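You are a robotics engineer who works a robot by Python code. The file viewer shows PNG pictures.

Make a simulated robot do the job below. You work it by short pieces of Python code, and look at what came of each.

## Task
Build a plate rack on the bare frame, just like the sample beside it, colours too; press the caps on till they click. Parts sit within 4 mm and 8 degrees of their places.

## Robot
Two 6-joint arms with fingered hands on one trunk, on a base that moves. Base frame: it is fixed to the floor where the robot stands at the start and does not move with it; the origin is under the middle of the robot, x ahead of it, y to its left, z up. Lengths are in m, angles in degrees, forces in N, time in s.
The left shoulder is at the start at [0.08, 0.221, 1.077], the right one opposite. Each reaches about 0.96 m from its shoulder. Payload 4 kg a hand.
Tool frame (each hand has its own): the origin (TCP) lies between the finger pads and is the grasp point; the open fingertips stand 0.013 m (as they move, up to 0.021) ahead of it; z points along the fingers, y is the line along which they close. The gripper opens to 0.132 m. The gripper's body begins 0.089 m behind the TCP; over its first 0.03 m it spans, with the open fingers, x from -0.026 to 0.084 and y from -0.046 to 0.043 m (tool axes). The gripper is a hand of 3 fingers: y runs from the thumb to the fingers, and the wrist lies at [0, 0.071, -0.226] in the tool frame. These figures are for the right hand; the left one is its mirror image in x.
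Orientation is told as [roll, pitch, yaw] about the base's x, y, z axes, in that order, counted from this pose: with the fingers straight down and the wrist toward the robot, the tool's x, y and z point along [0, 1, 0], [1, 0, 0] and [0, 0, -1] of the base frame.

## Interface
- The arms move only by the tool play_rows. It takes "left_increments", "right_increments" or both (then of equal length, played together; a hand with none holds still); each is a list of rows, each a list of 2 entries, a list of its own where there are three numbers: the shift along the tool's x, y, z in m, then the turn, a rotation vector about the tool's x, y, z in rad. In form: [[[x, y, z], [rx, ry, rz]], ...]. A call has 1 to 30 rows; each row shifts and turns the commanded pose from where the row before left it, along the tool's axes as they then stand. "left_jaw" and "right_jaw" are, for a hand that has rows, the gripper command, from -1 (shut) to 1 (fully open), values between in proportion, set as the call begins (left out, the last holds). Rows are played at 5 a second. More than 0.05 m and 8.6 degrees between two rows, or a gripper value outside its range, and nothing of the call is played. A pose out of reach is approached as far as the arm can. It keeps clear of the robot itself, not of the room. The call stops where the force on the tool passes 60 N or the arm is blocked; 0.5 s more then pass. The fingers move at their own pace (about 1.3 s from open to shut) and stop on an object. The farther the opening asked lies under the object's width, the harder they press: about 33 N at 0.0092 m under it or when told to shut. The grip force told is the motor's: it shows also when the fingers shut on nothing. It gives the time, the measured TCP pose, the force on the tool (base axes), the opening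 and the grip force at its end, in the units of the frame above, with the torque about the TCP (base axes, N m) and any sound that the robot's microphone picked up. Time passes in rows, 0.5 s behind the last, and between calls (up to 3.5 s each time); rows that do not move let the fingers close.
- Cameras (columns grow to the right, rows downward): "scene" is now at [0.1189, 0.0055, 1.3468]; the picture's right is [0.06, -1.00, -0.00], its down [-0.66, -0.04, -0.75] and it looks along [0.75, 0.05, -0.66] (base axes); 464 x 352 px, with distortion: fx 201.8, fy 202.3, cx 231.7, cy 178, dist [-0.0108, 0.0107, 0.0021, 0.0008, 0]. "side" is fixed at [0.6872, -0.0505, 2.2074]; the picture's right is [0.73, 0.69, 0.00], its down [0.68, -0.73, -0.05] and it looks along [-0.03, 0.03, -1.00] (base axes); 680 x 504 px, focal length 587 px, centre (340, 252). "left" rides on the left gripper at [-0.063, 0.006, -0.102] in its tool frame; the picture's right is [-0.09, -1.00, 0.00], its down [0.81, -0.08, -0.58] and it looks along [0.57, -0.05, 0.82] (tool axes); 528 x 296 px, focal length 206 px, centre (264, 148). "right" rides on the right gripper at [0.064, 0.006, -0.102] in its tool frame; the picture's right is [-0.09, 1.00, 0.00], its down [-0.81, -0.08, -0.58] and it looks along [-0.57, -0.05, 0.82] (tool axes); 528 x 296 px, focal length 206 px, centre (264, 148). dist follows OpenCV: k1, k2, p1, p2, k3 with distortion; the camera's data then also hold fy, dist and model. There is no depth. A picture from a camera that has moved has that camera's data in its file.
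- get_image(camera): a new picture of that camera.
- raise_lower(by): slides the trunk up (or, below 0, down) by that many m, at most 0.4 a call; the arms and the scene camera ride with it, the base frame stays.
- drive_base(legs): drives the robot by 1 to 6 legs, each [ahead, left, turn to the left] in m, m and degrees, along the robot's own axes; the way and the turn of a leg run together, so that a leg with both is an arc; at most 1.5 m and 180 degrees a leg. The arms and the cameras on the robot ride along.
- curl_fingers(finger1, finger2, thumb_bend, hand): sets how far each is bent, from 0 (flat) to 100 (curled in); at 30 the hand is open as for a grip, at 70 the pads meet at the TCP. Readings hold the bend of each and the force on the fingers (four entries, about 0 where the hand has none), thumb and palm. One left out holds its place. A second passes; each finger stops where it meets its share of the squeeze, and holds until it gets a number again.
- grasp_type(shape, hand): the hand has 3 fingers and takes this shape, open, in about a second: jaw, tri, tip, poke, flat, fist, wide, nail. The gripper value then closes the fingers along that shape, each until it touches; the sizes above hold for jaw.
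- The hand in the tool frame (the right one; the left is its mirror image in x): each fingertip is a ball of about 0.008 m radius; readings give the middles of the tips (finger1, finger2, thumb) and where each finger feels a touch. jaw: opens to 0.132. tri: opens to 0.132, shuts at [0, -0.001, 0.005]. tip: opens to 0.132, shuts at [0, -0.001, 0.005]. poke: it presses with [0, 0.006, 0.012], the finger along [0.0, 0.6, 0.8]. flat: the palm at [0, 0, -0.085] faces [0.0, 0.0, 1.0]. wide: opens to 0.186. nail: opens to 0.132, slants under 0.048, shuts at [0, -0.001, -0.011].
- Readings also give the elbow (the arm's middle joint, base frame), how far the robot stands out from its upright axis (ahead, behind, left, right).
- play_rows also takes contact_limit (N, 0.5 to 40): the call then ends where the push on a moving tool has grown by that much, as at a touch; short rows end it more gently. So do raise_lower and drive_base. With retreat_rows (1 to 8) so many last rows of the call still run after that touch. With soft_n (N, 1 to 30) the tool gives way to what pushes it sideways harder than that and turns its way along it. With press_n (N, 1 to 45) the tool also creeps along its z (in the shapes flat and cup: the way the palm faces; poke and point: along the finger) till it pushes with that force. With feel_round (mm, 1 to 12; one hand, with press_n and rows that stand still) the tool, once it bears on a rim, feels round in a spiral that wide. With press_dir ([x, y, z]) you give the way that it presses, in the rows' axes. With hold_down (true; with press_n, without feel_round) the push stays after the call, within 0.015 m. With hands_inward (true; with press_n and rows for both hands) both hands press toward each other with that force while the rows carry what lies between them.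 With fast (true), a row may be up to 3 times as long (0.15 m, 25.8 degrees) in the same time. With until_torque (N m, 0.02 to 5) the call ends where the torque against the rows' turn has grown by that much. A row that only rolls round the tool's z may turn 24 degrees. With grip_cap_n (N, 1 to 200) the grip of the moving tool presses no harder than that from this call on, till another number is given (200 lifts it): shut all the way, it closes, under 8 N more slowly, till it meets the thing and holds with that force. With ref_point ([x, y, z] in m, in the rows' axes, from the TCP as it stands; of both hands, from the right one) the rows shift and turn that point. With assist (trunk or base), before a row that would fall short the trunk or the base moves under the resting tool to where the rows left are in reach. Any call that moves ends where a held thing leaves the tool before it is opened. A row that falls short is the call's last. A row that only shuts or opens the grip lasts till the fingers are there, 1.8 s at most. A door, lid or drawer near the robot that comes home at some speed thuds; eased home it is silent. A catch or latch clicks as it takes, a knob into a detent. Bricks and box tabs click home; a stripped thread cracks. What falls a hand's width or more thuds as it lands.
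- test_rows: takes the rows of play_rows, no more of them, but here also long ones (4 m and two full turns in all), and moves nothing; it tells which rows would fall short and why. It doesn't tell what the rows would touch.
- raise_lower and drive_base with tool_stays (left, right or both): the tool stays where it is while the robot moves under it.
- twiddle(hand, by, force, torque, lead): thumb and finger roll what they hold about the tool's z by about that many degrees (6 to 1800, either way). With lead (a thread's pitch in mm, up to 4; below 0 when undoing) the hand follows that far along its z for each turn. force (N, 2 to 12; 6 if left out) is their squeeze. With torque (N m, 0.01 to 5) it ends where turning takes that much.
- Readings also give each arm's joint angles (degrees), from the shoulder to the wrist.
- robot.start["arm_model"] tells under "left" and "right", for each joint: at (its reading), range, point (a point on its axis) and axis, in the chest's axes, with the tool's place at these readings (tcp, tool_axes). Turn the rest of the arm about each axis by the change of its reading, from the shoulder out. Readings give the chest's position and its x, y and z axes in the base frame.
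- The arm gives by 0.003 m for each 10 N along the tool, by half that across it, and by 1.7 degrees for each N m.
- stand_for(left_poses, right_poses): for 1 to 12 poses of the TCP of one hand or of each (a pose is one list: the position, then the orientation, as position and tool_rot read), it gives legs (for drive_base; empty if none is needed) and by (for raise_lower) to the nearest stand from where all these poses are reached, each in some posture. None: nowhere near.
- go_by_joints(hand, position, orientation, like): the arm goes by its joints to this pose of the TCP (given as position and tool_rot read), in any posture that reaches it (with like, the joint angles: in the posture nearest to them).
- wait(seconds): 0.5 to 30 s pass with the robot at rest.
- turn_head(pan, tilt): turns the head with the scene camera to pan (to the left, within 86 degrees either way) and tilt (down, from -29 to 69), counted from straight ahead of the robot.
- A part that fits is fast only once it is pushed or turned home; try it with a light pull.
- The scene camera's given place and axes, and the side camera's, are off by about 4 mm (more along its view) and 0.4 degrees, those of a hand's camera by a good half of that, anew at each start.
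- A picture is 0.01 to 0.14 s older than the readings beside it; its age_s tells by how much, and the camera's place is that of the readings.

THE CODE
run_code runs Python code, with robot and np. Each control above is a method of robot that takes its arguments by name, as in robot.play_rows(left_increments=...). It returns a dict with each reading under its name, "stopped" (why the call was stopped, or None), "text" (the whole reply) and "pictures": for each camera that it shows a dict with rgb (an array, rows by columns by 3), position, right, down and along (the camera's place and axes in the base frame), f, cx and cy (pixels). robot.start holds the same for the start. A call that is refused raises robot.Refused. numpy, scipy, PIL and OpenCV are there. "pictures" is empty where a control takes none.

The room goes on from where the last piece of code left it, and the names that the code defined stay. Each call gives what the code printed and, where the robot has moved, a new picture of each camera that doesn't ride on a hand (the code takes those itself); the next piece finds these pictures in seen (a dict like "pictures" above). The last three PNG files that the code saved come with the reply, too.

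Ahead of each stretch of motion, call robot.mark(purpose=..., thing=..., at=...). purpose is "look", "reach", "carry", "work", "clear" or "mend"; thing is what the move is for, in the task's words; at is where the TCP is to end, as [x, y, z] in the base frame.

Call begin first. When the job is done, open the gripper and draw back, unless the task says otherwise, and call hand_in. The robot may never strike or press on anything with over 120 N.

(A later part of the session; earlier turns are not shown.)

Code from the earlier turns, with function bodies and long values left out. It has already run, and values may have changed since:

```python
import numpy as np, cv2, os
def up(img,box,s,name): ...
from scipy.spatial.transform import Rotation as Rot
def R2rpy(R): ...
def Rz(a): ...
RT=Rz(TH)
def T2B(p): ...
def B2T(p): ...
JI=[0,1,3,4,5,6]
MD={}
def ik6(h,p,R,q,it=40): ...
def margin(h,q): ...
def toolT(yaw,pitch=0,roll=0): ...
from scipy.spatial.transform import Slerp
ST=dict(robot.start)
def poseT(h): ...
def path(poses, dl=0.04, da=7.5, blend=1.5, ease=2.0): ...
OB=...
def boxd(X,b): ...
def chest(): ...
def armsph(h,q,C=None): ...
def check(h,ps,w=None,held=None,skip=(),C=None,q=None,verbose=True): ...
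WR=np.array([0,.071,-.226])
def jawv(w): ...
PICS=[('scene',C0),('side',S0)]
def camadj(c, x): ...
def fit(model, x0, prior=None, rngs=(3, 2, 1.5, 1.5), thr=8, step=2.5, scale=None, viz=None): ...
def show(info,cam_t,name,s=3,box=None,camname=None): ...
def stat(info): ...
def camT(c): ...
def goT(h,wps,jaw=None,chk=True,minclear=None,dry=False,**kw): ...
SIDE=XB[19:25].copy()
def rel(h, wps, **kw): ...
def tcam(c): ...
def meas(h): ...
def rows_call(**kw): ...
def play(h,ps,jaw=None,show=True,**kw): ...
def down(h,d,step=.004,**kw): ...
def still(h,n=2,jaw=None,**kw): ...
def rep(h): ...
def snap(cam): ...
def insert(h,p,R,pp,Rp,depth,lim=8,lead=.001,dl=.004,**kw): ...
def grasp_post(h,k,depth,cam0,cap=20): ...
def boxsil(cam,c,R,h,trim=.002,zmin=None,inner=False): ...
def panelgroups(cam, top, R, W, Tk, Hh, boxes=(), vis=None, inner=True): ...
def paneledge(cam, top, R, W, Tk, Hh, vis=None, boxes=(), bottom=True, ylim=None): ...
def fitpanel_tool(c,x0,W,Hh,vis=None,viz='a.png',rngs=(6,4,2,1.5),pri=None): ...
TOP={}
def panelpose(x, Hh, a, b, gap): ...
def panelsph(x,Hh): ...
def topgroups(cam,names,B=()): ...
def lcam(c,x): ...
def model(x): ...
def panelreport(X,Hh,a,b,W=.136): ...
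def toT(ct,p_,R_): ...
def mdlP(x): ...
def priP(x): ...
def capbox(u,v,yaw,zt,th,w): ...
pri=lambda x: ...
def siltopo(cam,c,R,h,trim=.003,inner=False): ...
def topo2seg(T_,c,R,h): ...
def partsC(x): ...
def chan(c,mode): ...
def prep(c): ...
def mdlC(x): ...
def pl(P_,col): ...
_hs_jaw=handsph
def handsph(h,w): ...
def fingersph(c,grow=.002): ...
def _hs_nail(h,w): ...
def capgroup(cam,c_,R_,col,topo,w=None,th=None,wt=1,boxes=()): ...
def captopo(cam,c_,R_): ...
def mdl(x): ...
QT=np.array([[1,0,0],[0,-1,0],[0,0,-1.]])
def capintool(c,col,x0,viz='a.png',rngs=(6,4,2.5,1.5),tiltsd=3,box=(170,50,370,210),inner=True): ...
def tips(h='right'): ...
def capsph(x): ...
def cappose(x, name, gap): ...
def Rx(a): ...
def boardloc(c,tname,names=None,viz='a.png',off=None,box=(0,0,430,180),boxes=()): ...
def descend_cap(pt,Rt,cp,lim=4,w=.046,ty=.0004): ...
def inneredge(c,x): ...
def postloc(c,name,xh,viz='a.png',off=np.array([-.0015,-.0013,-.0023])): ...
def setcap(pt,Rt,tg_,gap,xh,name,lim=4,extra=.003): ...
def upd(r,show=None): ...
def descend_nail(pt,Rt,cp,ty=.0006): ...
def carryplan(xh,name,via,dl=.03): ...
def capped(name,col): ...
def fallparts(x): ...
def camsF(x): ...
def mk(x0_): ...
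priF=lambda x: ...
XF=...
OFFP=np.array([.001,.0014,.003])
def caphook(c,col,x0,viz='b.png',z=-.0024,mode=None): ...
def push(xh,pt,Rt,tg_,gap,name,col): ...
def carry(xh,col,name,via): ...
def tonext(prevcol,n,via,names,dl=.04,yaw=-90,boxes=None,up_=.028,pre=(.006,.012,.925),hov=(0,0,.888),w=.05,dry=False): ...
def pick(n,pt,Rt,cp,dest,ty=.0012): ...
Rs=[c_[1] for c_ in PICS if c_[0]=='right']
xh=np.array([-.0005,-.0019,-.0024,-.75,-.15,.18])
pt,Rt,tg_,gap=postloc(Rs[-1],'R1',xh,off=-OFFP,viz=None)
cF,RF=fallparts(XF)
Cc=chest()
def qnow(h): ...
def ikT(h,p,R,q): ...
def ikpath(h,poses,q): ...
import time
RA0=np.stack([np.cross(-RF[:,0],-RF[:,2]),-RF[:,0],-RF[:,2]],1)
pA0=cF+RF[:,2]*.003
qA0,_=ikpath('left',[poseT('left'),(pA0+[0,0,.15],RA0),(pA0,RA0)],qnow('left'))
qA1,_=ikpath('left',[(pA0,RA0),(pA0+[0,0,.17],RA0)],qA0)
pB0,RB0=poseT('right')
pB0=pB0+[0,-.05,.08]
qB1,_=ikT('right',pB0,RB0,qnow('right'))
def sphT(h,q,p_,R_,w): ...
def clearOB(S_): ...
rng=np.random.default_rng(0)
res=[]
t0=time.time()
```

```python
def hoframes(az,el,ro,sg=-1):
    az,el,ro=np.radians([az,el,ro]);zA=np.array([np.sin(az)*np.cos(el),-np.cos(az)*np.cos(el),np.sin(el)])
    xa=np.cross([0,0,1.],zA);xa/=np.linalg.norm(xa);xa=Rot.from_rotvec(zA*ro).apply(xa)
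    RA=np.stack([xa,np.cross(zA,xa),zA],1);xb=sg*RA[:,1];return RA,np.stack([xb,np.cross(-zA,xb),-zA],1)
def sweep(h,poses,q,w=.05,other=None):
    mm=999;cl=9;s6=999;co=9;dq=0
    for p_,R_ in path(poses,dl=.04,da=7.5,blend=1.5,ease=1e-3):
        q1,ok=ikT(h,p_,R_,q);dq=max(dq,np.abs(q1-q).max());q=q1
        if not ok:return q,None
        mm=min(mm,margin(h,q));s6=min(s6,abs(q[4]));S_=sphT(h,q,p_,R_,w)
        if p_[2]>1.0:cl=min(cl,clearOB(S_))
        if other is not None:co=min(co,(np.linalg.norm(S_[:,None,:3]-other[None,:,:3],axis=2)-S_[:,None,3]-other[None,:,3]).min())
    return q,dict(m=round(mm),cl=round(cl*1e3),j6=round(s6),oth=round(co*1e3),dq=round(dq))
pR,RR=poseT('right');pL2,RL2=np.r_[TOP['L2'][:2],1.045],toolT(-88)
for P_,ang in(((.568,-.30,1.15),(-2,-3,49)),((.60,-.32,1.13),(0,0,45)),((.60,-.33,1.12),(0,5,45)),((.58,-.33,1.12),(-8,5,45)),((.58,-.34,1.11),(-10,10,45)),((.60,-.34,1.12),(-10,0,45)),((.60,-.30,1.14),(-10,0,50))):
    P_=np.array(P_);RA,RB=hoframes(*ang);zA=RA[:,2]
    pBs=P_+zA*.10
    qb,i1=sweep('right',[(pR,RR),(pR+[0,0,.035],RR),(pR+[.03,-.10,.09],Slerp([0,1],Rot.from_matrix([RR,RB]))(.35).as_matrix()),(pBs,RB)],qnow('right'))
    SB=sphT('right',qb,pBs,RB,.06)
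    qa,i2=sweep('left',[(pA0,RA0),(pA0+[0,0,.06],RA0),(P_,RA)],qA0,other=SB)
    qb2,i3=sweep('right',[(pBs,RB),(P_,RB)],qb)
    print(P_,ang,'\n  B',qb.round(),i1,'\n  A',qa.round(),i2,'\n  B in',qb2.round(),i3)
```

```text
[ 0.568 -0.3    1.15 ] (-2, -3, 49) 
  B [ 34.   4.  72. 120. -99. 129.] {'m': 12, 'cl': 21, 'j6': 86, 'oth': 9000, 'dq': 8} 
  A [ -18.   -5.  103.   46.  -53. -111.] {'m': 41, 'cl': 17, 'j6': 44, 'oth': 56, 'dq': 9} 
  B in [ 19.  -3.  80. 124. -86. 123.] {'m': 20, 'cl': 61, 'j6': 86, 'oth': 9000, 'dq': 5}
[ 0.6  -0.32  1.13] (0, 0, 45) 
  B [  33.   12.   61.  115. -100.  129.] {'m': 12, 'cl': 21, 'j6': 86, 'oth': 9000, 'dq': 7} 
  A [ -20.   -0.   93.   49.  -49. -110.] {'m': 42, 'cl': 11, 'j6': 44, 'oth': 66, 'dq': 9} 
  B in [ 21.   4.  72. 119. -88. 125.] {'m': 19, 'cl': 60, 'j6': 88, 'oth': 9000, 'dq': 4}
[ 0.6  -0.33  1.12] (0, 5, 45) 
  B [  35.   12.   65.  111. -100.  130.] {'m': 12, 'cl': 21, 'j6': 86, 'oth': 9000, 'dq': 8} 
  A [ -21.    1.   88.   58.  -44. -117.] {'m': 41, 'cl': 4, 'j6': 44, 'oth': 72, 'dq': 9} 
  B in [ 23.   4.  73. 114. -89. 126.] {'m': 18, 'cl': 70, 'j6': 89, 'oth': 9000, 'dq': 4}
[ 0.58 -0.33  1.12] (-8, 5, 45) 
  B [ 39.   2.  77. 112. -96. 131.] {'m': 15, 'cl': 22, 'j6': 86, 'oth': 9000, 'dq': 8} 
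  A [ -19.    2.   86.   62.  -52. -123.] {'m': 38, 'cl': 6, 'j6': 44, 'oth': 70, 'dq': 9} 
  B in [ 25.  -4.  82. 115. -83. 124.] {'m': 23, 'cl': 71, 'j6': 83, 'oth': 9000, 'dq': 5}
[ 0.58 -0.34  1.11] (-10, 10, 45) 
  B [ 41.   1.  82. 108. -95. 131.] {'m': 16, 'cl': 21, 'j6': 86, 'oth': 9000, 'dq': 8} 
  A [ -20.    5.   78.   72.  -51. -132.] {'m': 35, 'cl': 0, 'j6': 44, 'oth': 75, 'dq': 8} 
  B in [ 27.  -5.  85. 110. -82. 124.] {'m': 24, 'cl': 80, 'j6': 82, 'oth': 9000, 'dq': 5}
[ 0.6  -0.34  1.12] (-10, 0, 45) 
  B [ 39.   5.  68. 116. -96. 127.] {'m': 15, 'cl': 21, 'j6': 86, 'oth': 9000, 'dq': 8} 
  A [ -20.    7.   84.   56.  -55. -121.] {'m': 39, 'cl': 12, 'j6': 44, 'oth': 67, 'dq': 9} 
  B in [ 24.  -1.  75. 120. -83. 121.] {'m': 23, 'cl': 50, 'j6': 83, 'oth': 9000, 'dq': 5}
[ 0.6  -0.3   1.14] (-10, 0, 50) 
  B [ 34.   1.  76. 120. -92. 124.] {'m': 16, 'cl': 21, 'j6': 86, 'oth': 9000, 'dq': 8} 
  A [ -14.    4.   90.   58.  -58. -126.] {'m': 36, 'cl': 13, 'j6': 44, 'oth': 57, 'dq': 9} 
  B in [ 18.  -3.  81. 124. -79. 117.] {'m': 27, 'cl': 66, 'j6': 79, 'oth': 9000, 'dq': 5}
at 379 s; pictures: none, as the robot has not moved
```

```python
PHO=np.array([.58,-.32,1.14]);RA,RB=hoframes(-6,0,48);zA=RA[:,2];pBs=PHO+zA*.085
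pR,RR=poseT('right')
def slerp(Ra,Rb,t): return Slerp([0,1],Rot.from_matrix([Ra,Rb]))(t).as_matrix()
wB=[(pR+[0,0,.04],RR),(pR+[.02,-.09,.095],slerp(RR,RB,.3)),(pBs,RB)]
ps=goT('right',wB,w=.05,dry=True)
qb,_=sweep('right',[(pR,RR)]+wB,qnow('right'));SB=sphT('right',qb,pBs,RB,.132)
print(sweep('left',[(pA0,RA0),(pA0+[0,0,.10],RA0),(np.array([.56,-.335,1.08]),slerp(RA0,RA,.4)),(PHO,RA)],qA0,other=SB))
pL,RL=poseT('left');pAh=pA0+RF[:,2]*.035
wA=[(np.array([.49,.0,1.10]),slerp(RL,RA0,.5)),(np.array([.52,-.25,1.09]),RA0),(pA0+RF[:,2]*.11+[0,-.02,0],RA0),(pAh,RA0)]
print(sweep('left',[(pL,RL)]+wA,qnow('left'),other=SB))
robot.mark(purpose='clear',thing='red cap',at=T2B(wB[0][0]).tolist())
still('right',1,jaw=jawv(.05))
robot.mark(purpose='mend',thing='fallen green cap',at=T2B(pBs).tolist())
r=goT('right',wB,w=.05)
upd(robot.grasp_type(shape='jaw',hand='right'),'right')
ps=goT('left',wA,w=.05,dry=True)
```

```text
rows 17 joint margin (np.float64(14.0), 'j6', 9) max dq 8 q end [ 35.   2.  75. 118. -96. 128.] | clear: hand-PR1 15mm@0, hand-panS 30mm@0, hand-PR2 39mm@0, hand-table2 67mm@16, arm-table2 67mm@16, hand-PR3 73mm@0
(array([ -18.9456,   -0.2039,   94.7723,   52.9781,  -52.9339, -117.2082]), {'m': 40, 'cl': 51, 'j6': 44, 'oth': 33, 'dq': 9})
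(array([ -45.1009,    3.5075,   80.6574,  -19.8754,  -43.2481, -128.0259]), {'m': 11, 'cl': 65, 'j6': 43, 'oth': 59, 'dq': 8})
right T [ 0.4965 -0.1857  0.9859] rpy [  0.3   0.8 -88.1] F [-0.8  0.8 -0.5] M [ 0.02 -0.01  0.01] w 0.0498 gf 0.2 q [-26.  -7. 106.  37. -82. 114.] t 380.5
rows 17 joint margin (np.float64(14.1), 'j6', 9) max dq 8 q end [ 35.   3.  74. 118. -96. 128.] | clear: hand-PR1 15mm@0, hand-panS 30mm@0, hand-PR2 39mm@0, hand-table2 67mm@16, arm-table2 67mm@16, hand-PR3 73mm@0
right T [ 0.5699 -0.4065  1.1419] rpy [-90.2  48.1 173.9] F [-0.5  1.1  0.7] M [0.02 0.01 0.  ] w 0.0498 gf 0.1 q [ 36.   2.  75. 118. -96. 129.] t 384.5
right T [ 0.5698 -0.4065  1.1416] rpy [-90.4  48.2 173.8] F [-0.1 -0.1  0.2] M [ 0.   -0.03 -0.01] w 0.1296 gf 0.0 q [ 36.   2.  75. 118. -96. 129.] t 385.4
rows 19 joint margin (np.float64(10.7), 'j4', 5) max dq 8 q end [ -45.    4.   81.  -20.  -43. -128.] | clear: hand-PR2 4mm@17, hand-Cfall 13mm@18, hand-PR1 19mm@18, hand-CFb 28mm@18, hand-holder 31mm@18, hand-board 35mm@18
at 385 s; pictures: scene, side
```

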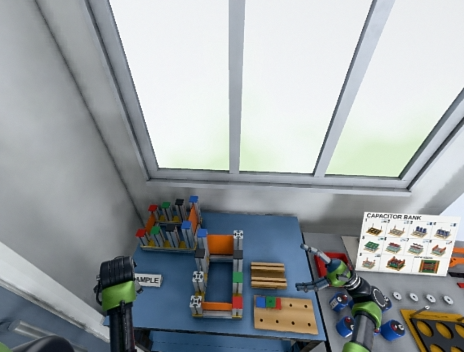

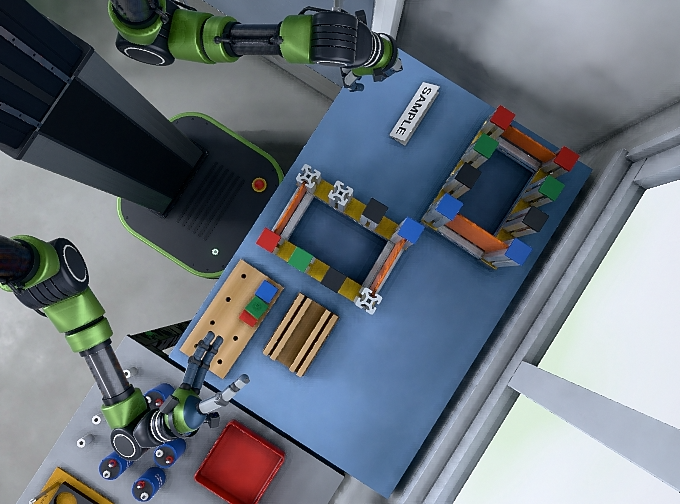

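```python
S=snap('side');cSd=camadj(camT(S),SIDE);chan(cSd,'G')
tpS=captopo(cSd,cF,RF)
xs_,sd,info=fit(lambda x:[capgroup(cSd,cF+[x[0],x[1],0],Rz(x[2])@RF,'g',tpS)],[0,0,0],step=1);stat(info);print(xs_)
pAh=pA0+[0,-.004,.032]
wA=[(np.array([.49,.0,1.10]),slerp(RL,RA0,.5)),(np.array([.52,-.28,1.095]),RA0),(np.array([.536,-.345,1.0]),RA0),(pAh,RA0)]
ps=goT('left',wA,w=.055,dry=True)
q_=check('left',[(T2B(pA0+[0,0,z]),RT@RA0) for z in(.03,.015,0)],w=.052,q=check('left',ps,verbose=False),skip=('Cfall',))
```

```text
fit: 58/0.07
[0.0004 0.0007 2.3498]
rows 19 joint margin (np.float64(10.7), 'j4', 5) max dq 8 q end [ -46.    5.   78.  -21.  -43. -126.] | clear: hand-Cfall 12mm@18, hand-PR2 17mm@18, hand-PR1 27mm@18, hand-CFb 28mm@18, hand-holder 29mm@18, hand-CFr 30mm@18
rows 3 joint margin (np.float64(45.5), 'j7', 0) max dq 4 q end [ -46.    6.   72.  -23.  -38. -123.] | clear: hand-board 1mm@2, hand-CFb 4mm@2, hand-CFr 7mm@2, hand-PR2 13mm@0, hand-top 13mm@2, hand-holder 14mm@2
at 385 s; pictures: none, as the robot has not moved
```

```python
robot.mark(purpose='mend',thing='fallen green cap',at=T2B(pA0).tolist())
r=play('left',ps,jaw=jawv(.054));tips('left')
La=snap('left');up(La['rgb'],(0,0,528,296),2,'c.png')
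def capfit2(c,col,x0,flip=False,viz='a.png',rngs=(6,4,2.5,1.5),tiltsd=1.5,zsd=.003,box=(170,20,370,200),boxes=()):
    # cap in the tool frame; x[:3] is the middle of the face that looks at the camera
    ct=tcam(c)
    for m_ in 'gBRGc':chan(ct,m_)
    def PR(x): return x[:3],Rot.from_rotvec(np.radians(x[3:6])).as_matrix()@QT
    tp=captopo(ct,*PR(x0))
    def model(x): return [capgroup(ct,*PR(x),col,tp,boxes=boxes)]
    xx,sd,info=fit(model,x0,lambda x:np.r_[(x[3:5]-x0[3:5])/tiltsd,(x[2]-x0[2])/zsd],rngs=rngs,step=1.5);stat(info)
    if viz:show(info,ct,viz,5,box)
    print('cap in tool',(xx*[1e3,1e3,1e3,1,1,1]).round(2),'sd',(sd*[1e3,1e3,1e3,1,1,1]).round(2));return xx
pm_,Rm_=meas('left');pm_=B2T(pm_);Rm_=RT.T@Rm_
xg=np.r_[Rm_.T@(cF-pm_),0,0,0];print(xg)
xa=capfit2(La,'g',xg,tiltsd=1)
```

```text
left T [ 0.5393 -0.3346  0.9118] rpy [ 15.6   1.9 171.1] F [-1.5  0.9  0.1] M [-0.    0.05  0.01] w 0.055 gf 0.1 q [ -47.    5.   79.  -21.  -44. -126.] t 389.9
tips [[-11.8, 35.5, 4.8], [11.9, 35.6, 5.4], [0.0, -35.9, 4.9]] touch [] ff [0.1, 0.0, 0.0, 0.0, 0.0, 0.0]
[-0.013   0.0018  0.0318  0.      0.      0.    ]
fit: 132/0.13
cap in tool [-13.76   0.53  31.17   0.69   0.96  -2.55] sd [0.09 0.06 0.26 0.74 0.67 0.24]
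at 390 s; pictures: scene, side, c.png, a.png
```

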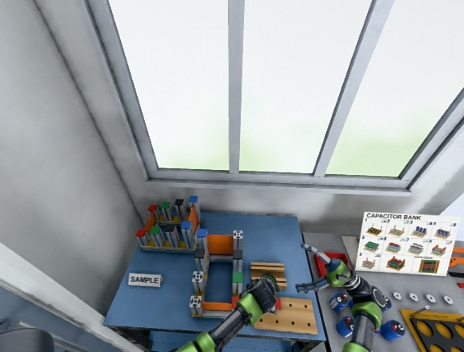

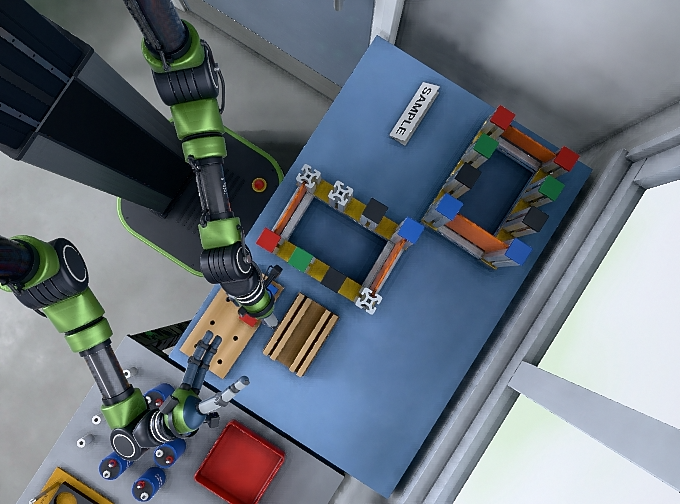

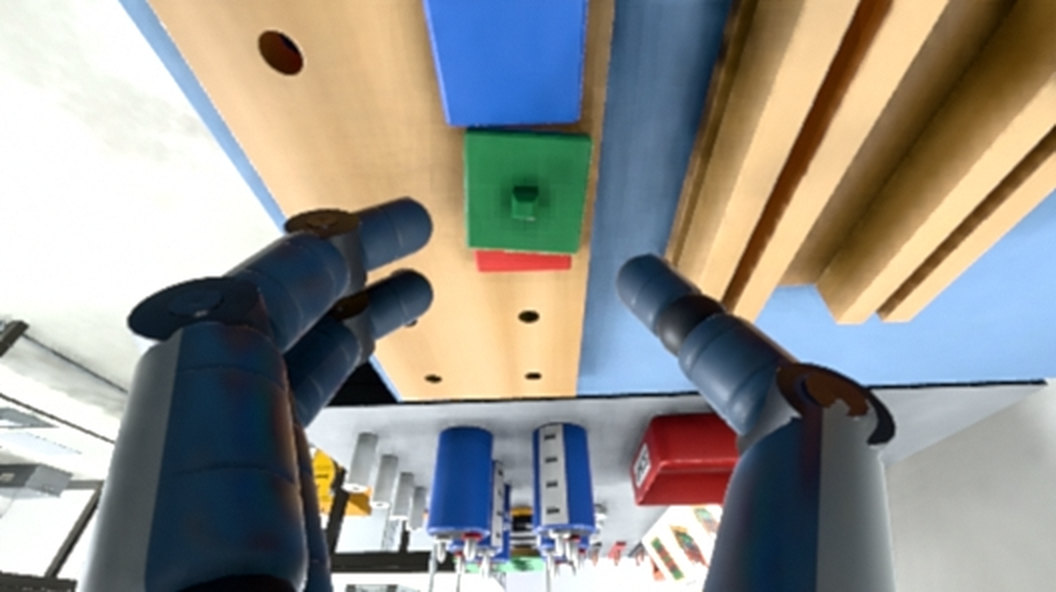

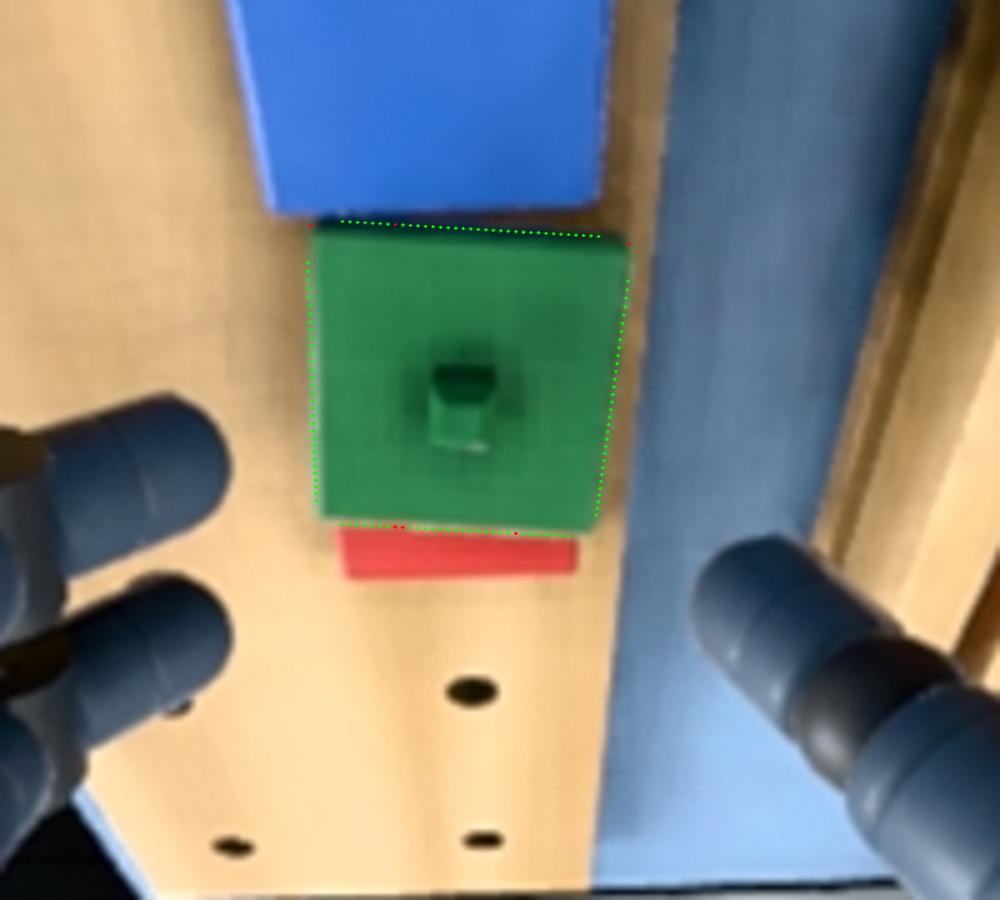

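```python
def tomove(h,x,want,wrot=(0,0,0),tiltgain=.5):
    # shift and turn (T axes) that bring the thing from pose x in the tool to 'want'
    _,Rc_=poseT(h);rv=np.array(x[3:6])-wrot;rv[:2]*=tiltgain;dR=Rot.from_rotvec(np.radians(rv)).as_matrix()
    return Rc_@(x[:3]-dR@np.array(want)),Rc_@rv
d,a=tomove('left',xa,[-.003,-.0005,.0022]);print(d,a)
r=rel('left',[([d[0],d[1],d[2]*.45],a),(d,a)],dl=.005,blend=1,ease=1,contact_limit=2.5);tips('left')
Lb=snap('left');up(Lb['rgb'],(100,20,440,276),3,'c.png')
xa2=capfit2(Lb,'g',np.array([-.003,-.0005,.0025,.3,.4,0]),tiltsd=1)
```

```text
[ 0.0005  0.0024 -0.0308] [-0.5077  0.4424  2.5276]
STOPPED: stopped in row 8 (left hand): the force on the tool changed by as much as was asked; the commanded pose now lies on the row's line, as far along as the tool got
left T [ 0.5365 -0.3312  0.8838] rpy [ 16.    1.5 173.7] F [-0.4  0.2  1.2] M [0.04 0.04 0.  ] w 0.0539 gf 0.2 q [ -47.    6.   73.  -25.  -40. -120.] t 392.2
tips [[-11.8, 35.5, 4.8], [11.9, 35.6, 5.4], [0.0, -35.9, 4.9]] touch [[-15.4, 35.2, 14.7], None, None] ff [1.2, 0.1, 0.0, 0.1, 0.1, 0.0]
fit: 135/0.12
cap in tool [-1.74 -0.95  5.39 -0.18 -2.35 -0.2 ] sd [0.11 0.05 0.2  0.54 0.36 0.23]
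at 392 s; pictures: scene, side, c.png, a.png
```

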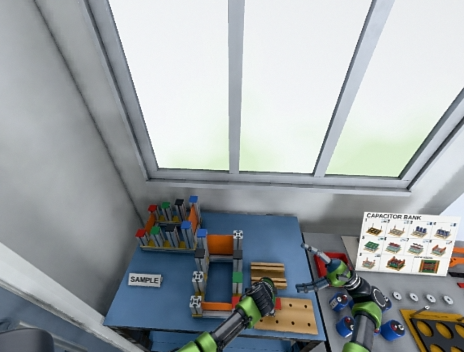

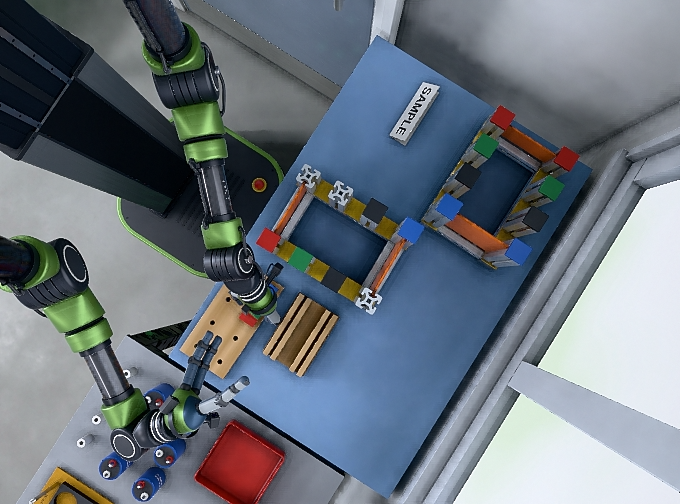

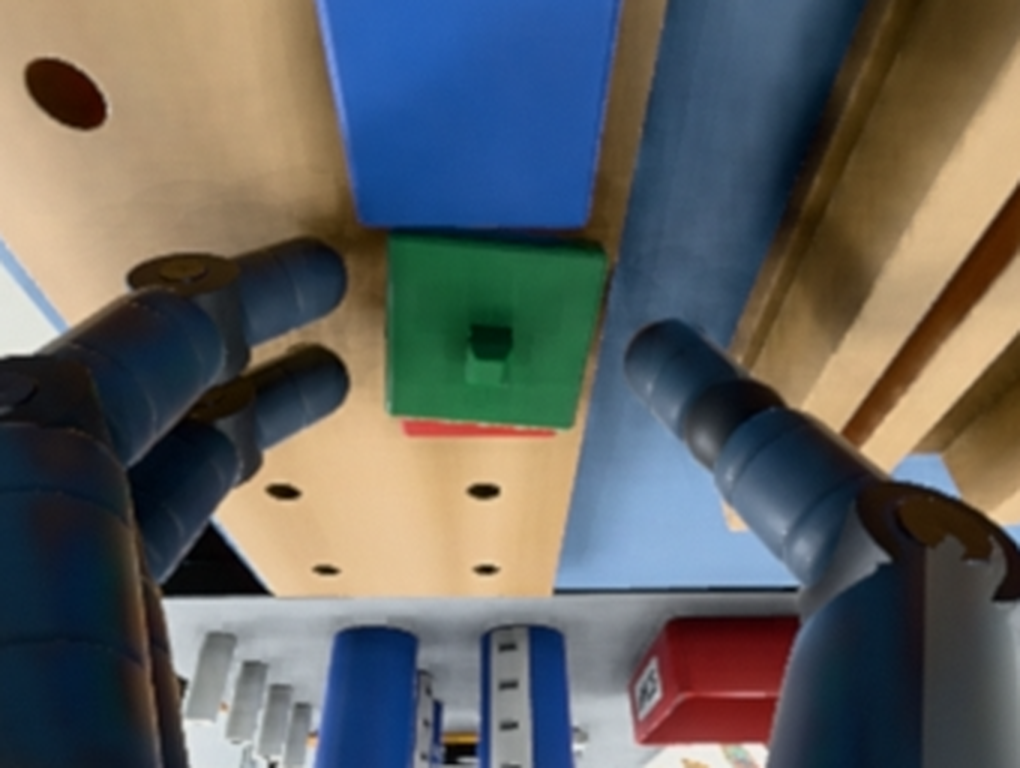

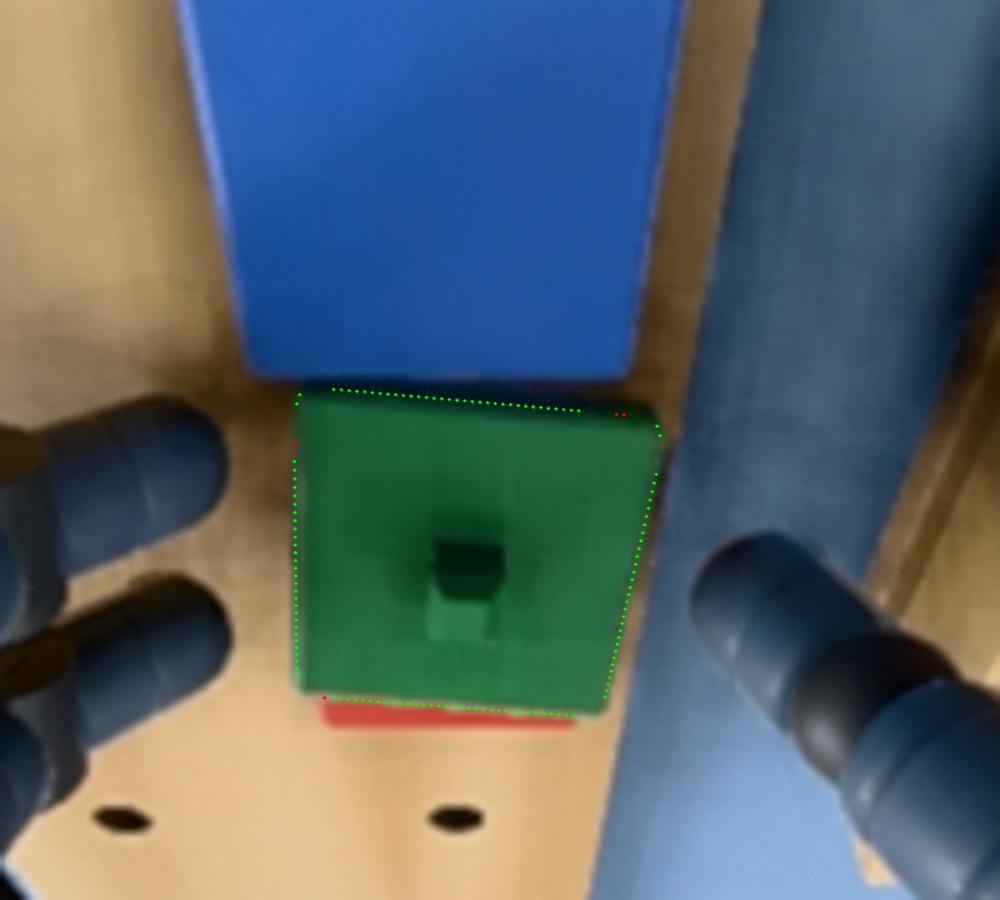

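```python
r=rows_call(left_increments=[[[.0008,-.0003,.0008],[np.radians(-1.25),0,0]]]*2);rep('left');tips('left')
r=still('left',1,jaw=-1,grip_cap_n=18);tips('left')
Lc_=snap('left');up(Lc_['rgb'],(100,20,440,276),3,'c.png')
xa3=capfit2(Lc_,'g',np.array([-.003,-.0005,.004,2,-1.5,0]),tiltsd=1)
```

```text
left T [ 0.5382 -0.3322  0.8823] rpy [ 16.2  -0.6 173.1] F [1.1 0.7 1.1] M [ 0.06  0.03 -0.05] w 0.054 gf 0.0 q [ -46.    7.   72.  -21.  -40. -123.] t 393.0
tips [[-11.8, 35.5, 4.8], [11.9, 35.6, 5.4], [0.0, -35.9, 4.9]] touch [[-16.0, 35.3, 14.5], None, None] ff [1.7, 0.1, 0.0, 0.0, 0.1, 0.1]
left T [ 0.5384 -0.3323  0.8822] rpy [ 16.2  -0.8 173.2] F [-0.4 -0.5  2.4] M [-0.04  0.05 -0.01] w 0.0372 gf 17.8 q [ -46.    7.   72.  -21.  -40. -123.] t 394.4
tips [[-12.4, 26.5, 4.2], [12.3, 27.1, 5.0], [-0.7, -25.6, 3.7]] touch [[-12.8, 23.3, 8.1], [11.6, 20.3, 5.2], [0.2, -18.6, 3.8]] ff [5.6, 4.3, 0.0, 0.0, 8.1, 0.0]
fit: 101/0.22
cap in tool [-3.02 -0.84  3.79  1.98 -2.06 -0.86] sd [0.2  0.1  0.42 0.73 0.55 0.47]
at 394 s; pictures: scene, side, c.png, a.png
```

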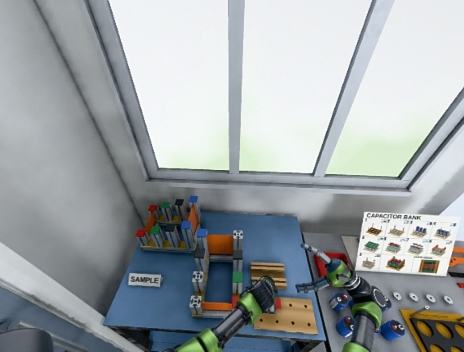

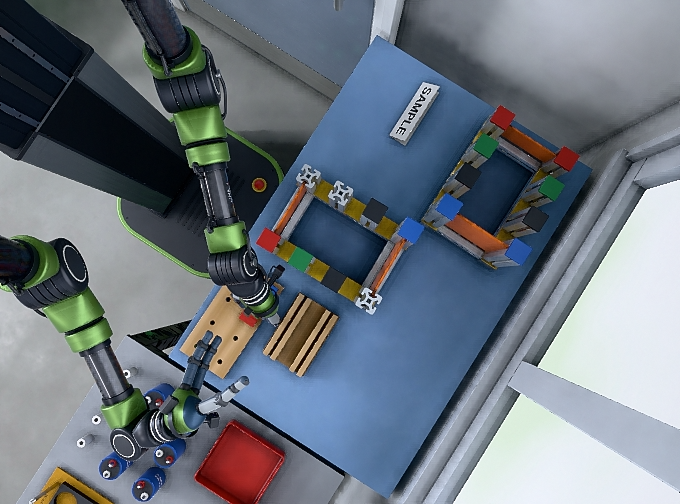

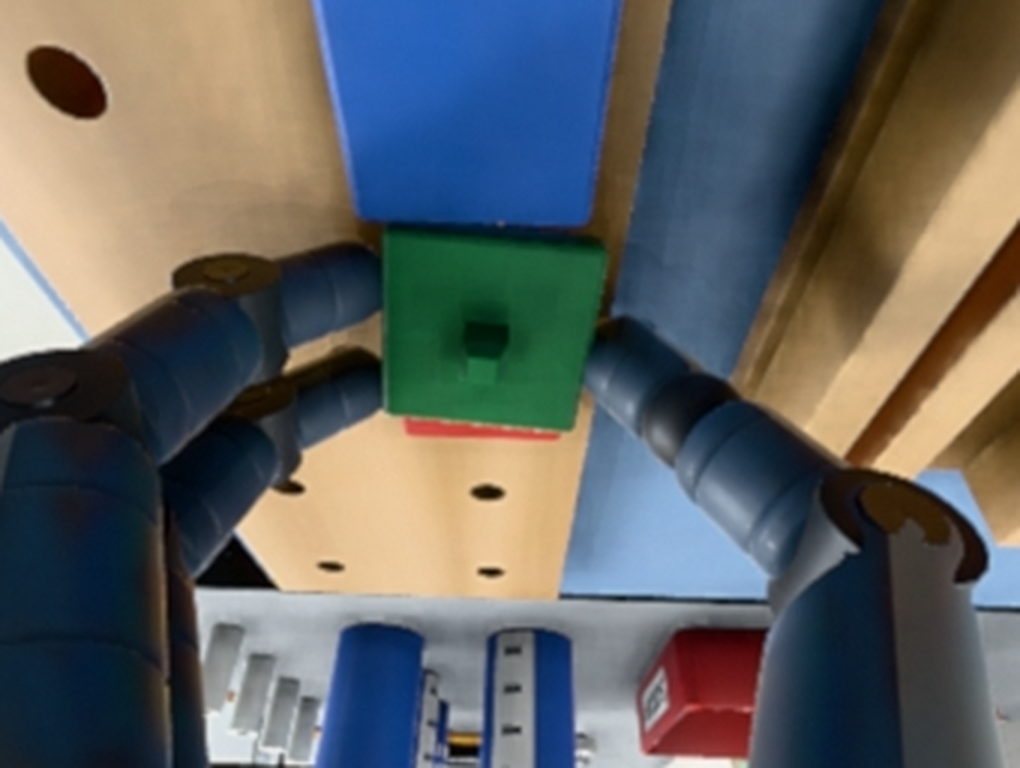

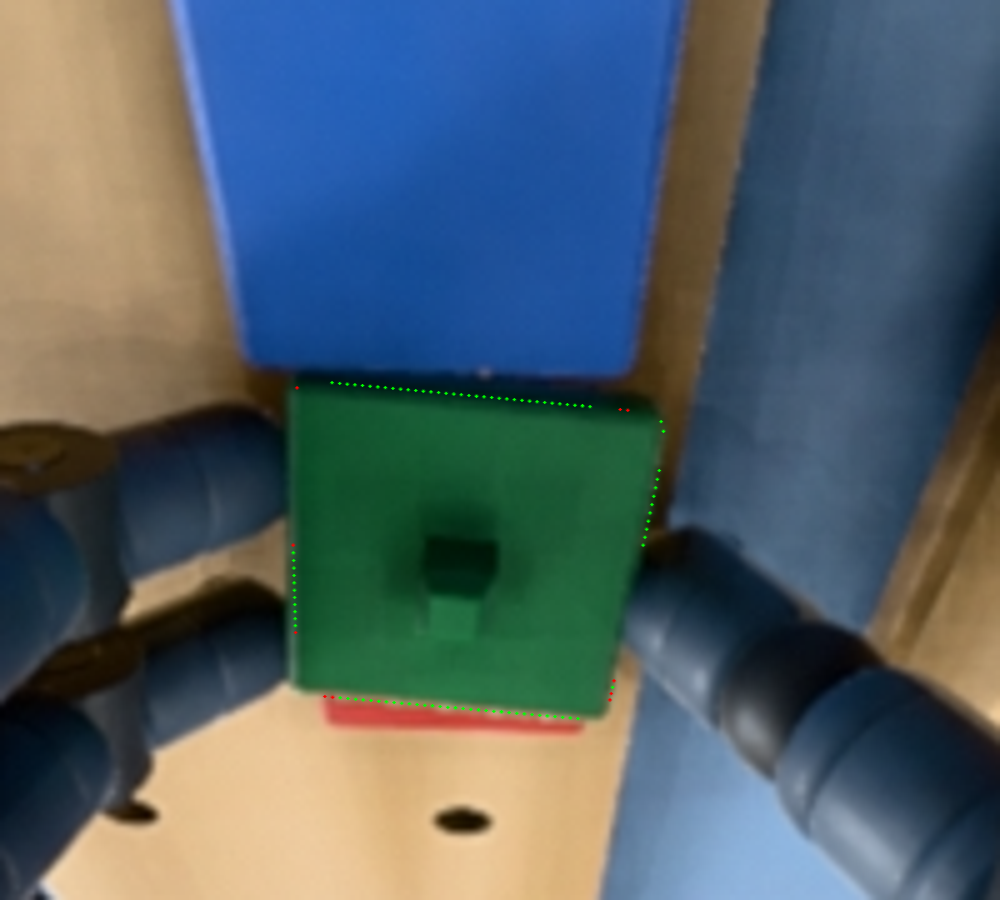

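```python
r=rel('left',[([0,-.002,.016],[0,0,0])],dl=.006,ease=1.5);tips('left')
Ld=snap('left');up(Ld['rgb'],(100,0,440,256),3,'c.png')
xa4=capfit2(Ld,'g',xa3,tiltsd=1)
```

```text
left T [ 0.5385 -0.3346  0.8964] rpy [ 16.2  -0.7 173.1] F [-0.3 -0.5 -0.3] M [ 0.03 -0.02 -0.05] w 0.0361 gf 12.4 q [ -46.    6.   75.  -20.  -43. -124.] t 396.1
tips [[-12.4, 26.5, 4.2], [11.6, 26.2, 5.0], [-0.1, -25.3, 4.1]] touch [[-12.5, 21.5, 4.9], [11.6, 20.8, 4.6], [0.0, -18.3, 4.2]] ff [5.7, 5.9, 0.0, 0.1, 11.5, 0.1]
fit: 104/0.14
cap in tool [-5.5   0.65  1.33  2.81 -1.71 -0.68] sd [0.25 0.16 0.58 0.59 0.77 0.32]
at 396 s; pictures: scene, side, c.png, a.png
```

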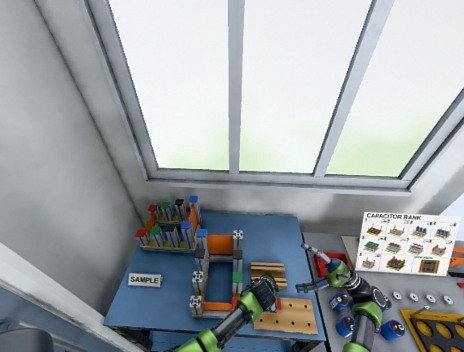

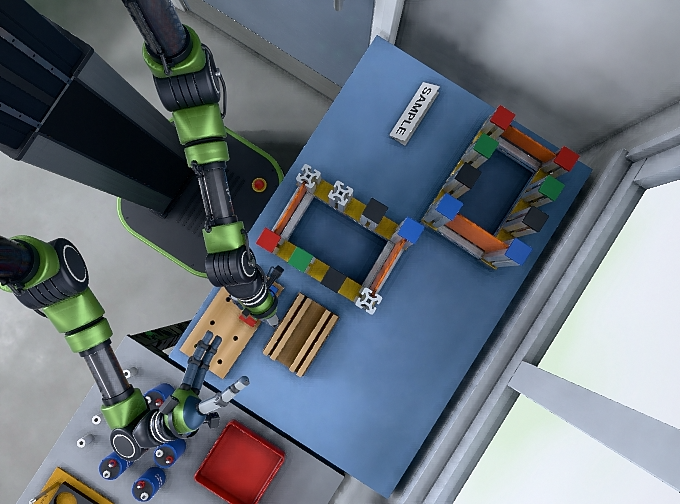

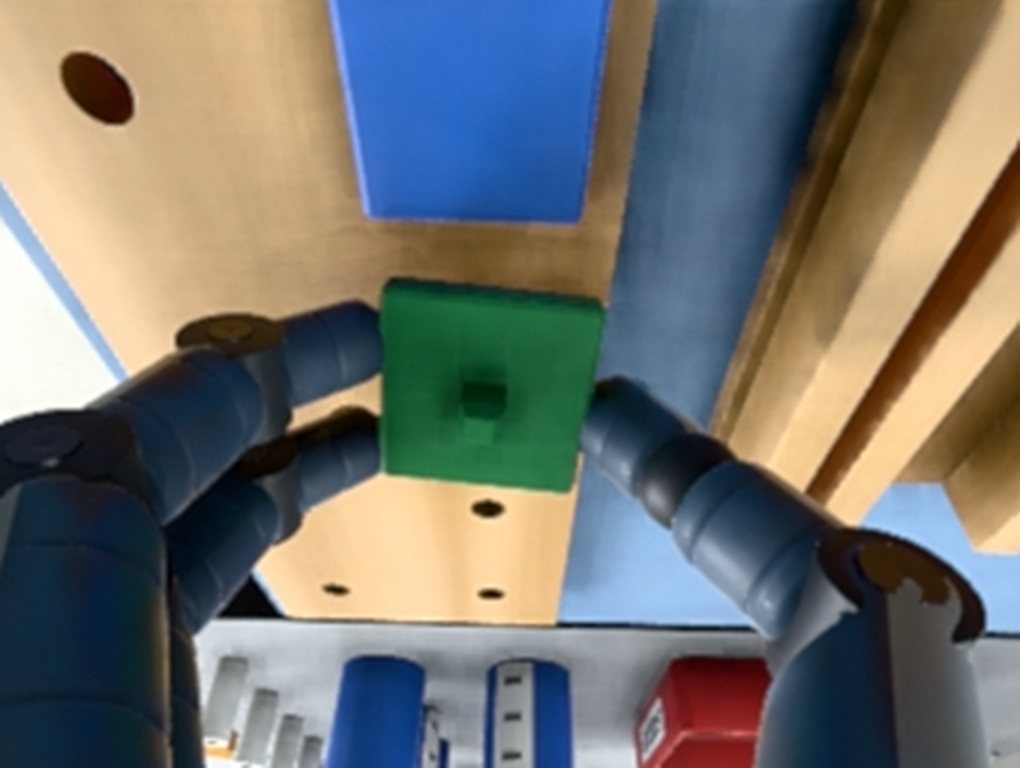

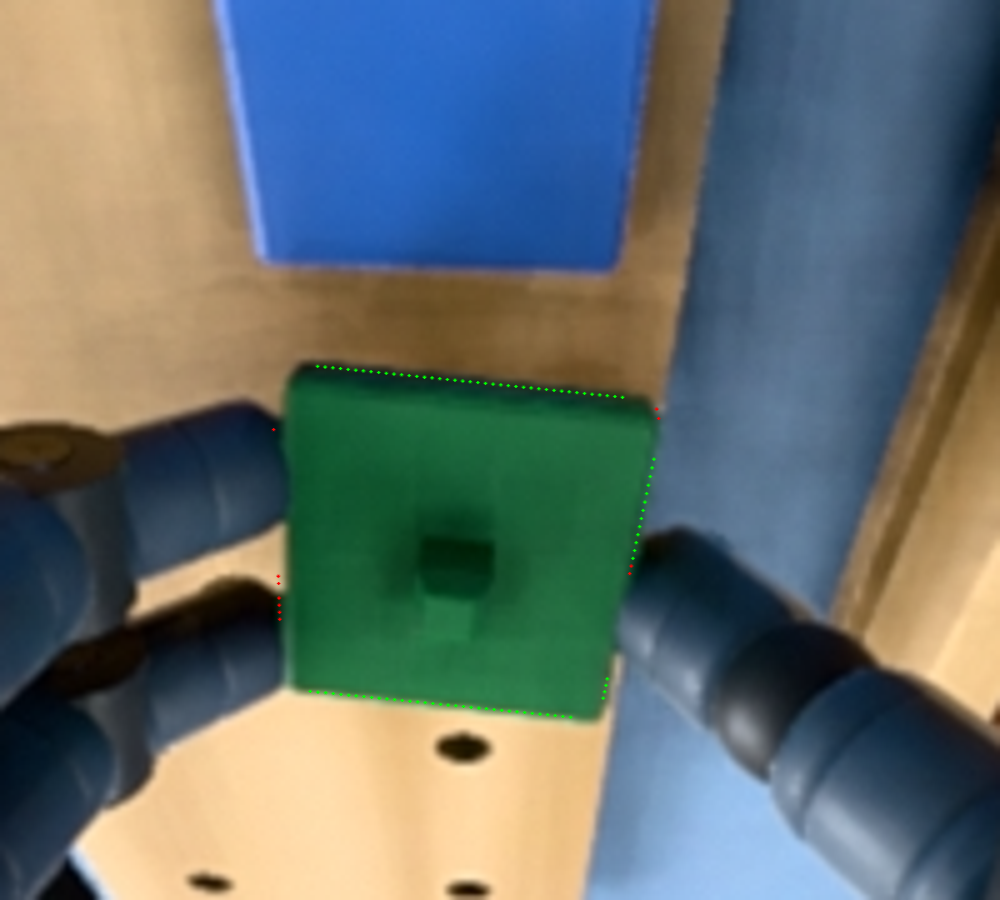

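```python
OB.pop('Cfall',None);fallbox=[]
pL,RL=poseT('left')
RA_=RA@Rot.from_rotvec(np.radians([-2.3,1.5,0])).as_matrix()
wA=[(pL+[0,-.012,.085],RL),(np.array([.56,-.33,1.08]),slerp(RL,RA_,.4)),(PHO,RA_)]
ps=goT('left',wA,dry=True,dl=.03,da=6,ease=3,held=capsph(xa4))
robot.mark(purpose='mend',thing='fallen green cap',at=T2B(PHO).tolist())
r=play('left',ps);tips('left')
Le=snap('left');Re=snap('right');up(Le['rgb'],(0,0,528,296),2,'c.png');up(Re['rgb'],(0,0,528,296),2,'b.png')
xa5=capfit2(Le,'g',xa4,tiltsd=1)
```

```text
rows 21 joint margin (np.float64(41.2), 'j7', 6) max dq 6 q end [ -18.   -0.   93.   58.  -53. -121.] | clear: held-CFr 10mm@0, held-CFb 18mm@0, hand-PR2 18mm@0, held-board 18mm@0, hand-CFr 19mm@0, hand-CFb 20mm@0
left T [ 0.5797 -0.3194  1.1395] rpy [ 93.6 -41.9 170.9] F [ 0.6 -0.6  0.6] M [0.02 0.02 0.01] w 0.0361 gf 13.1 q [ -18.   -0.   93.   58.  -52. -120.] t 400.7
tips [[-12.4, 26.5, 4.2], [11.6, 26.2, 5.0], [-0.1, -25.3, 4.1]] touch [[-11.9, 21.2, 5.2], [11.5, 21.2, 4.9], [-0.5, -19.3, 4.1]] ff [5.6, 5.8, 0.1, 0.1, 11.6, 0.0]
fit: 100/0.13
cap in tool [-4.44  0.54  3.9   3.87 -0.39 -1.13] sd [0.28 0.18 0.66 0.69 0.89 0.37]
at 401 s; pictures: scene, side, c.png, b.png, a.png
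```

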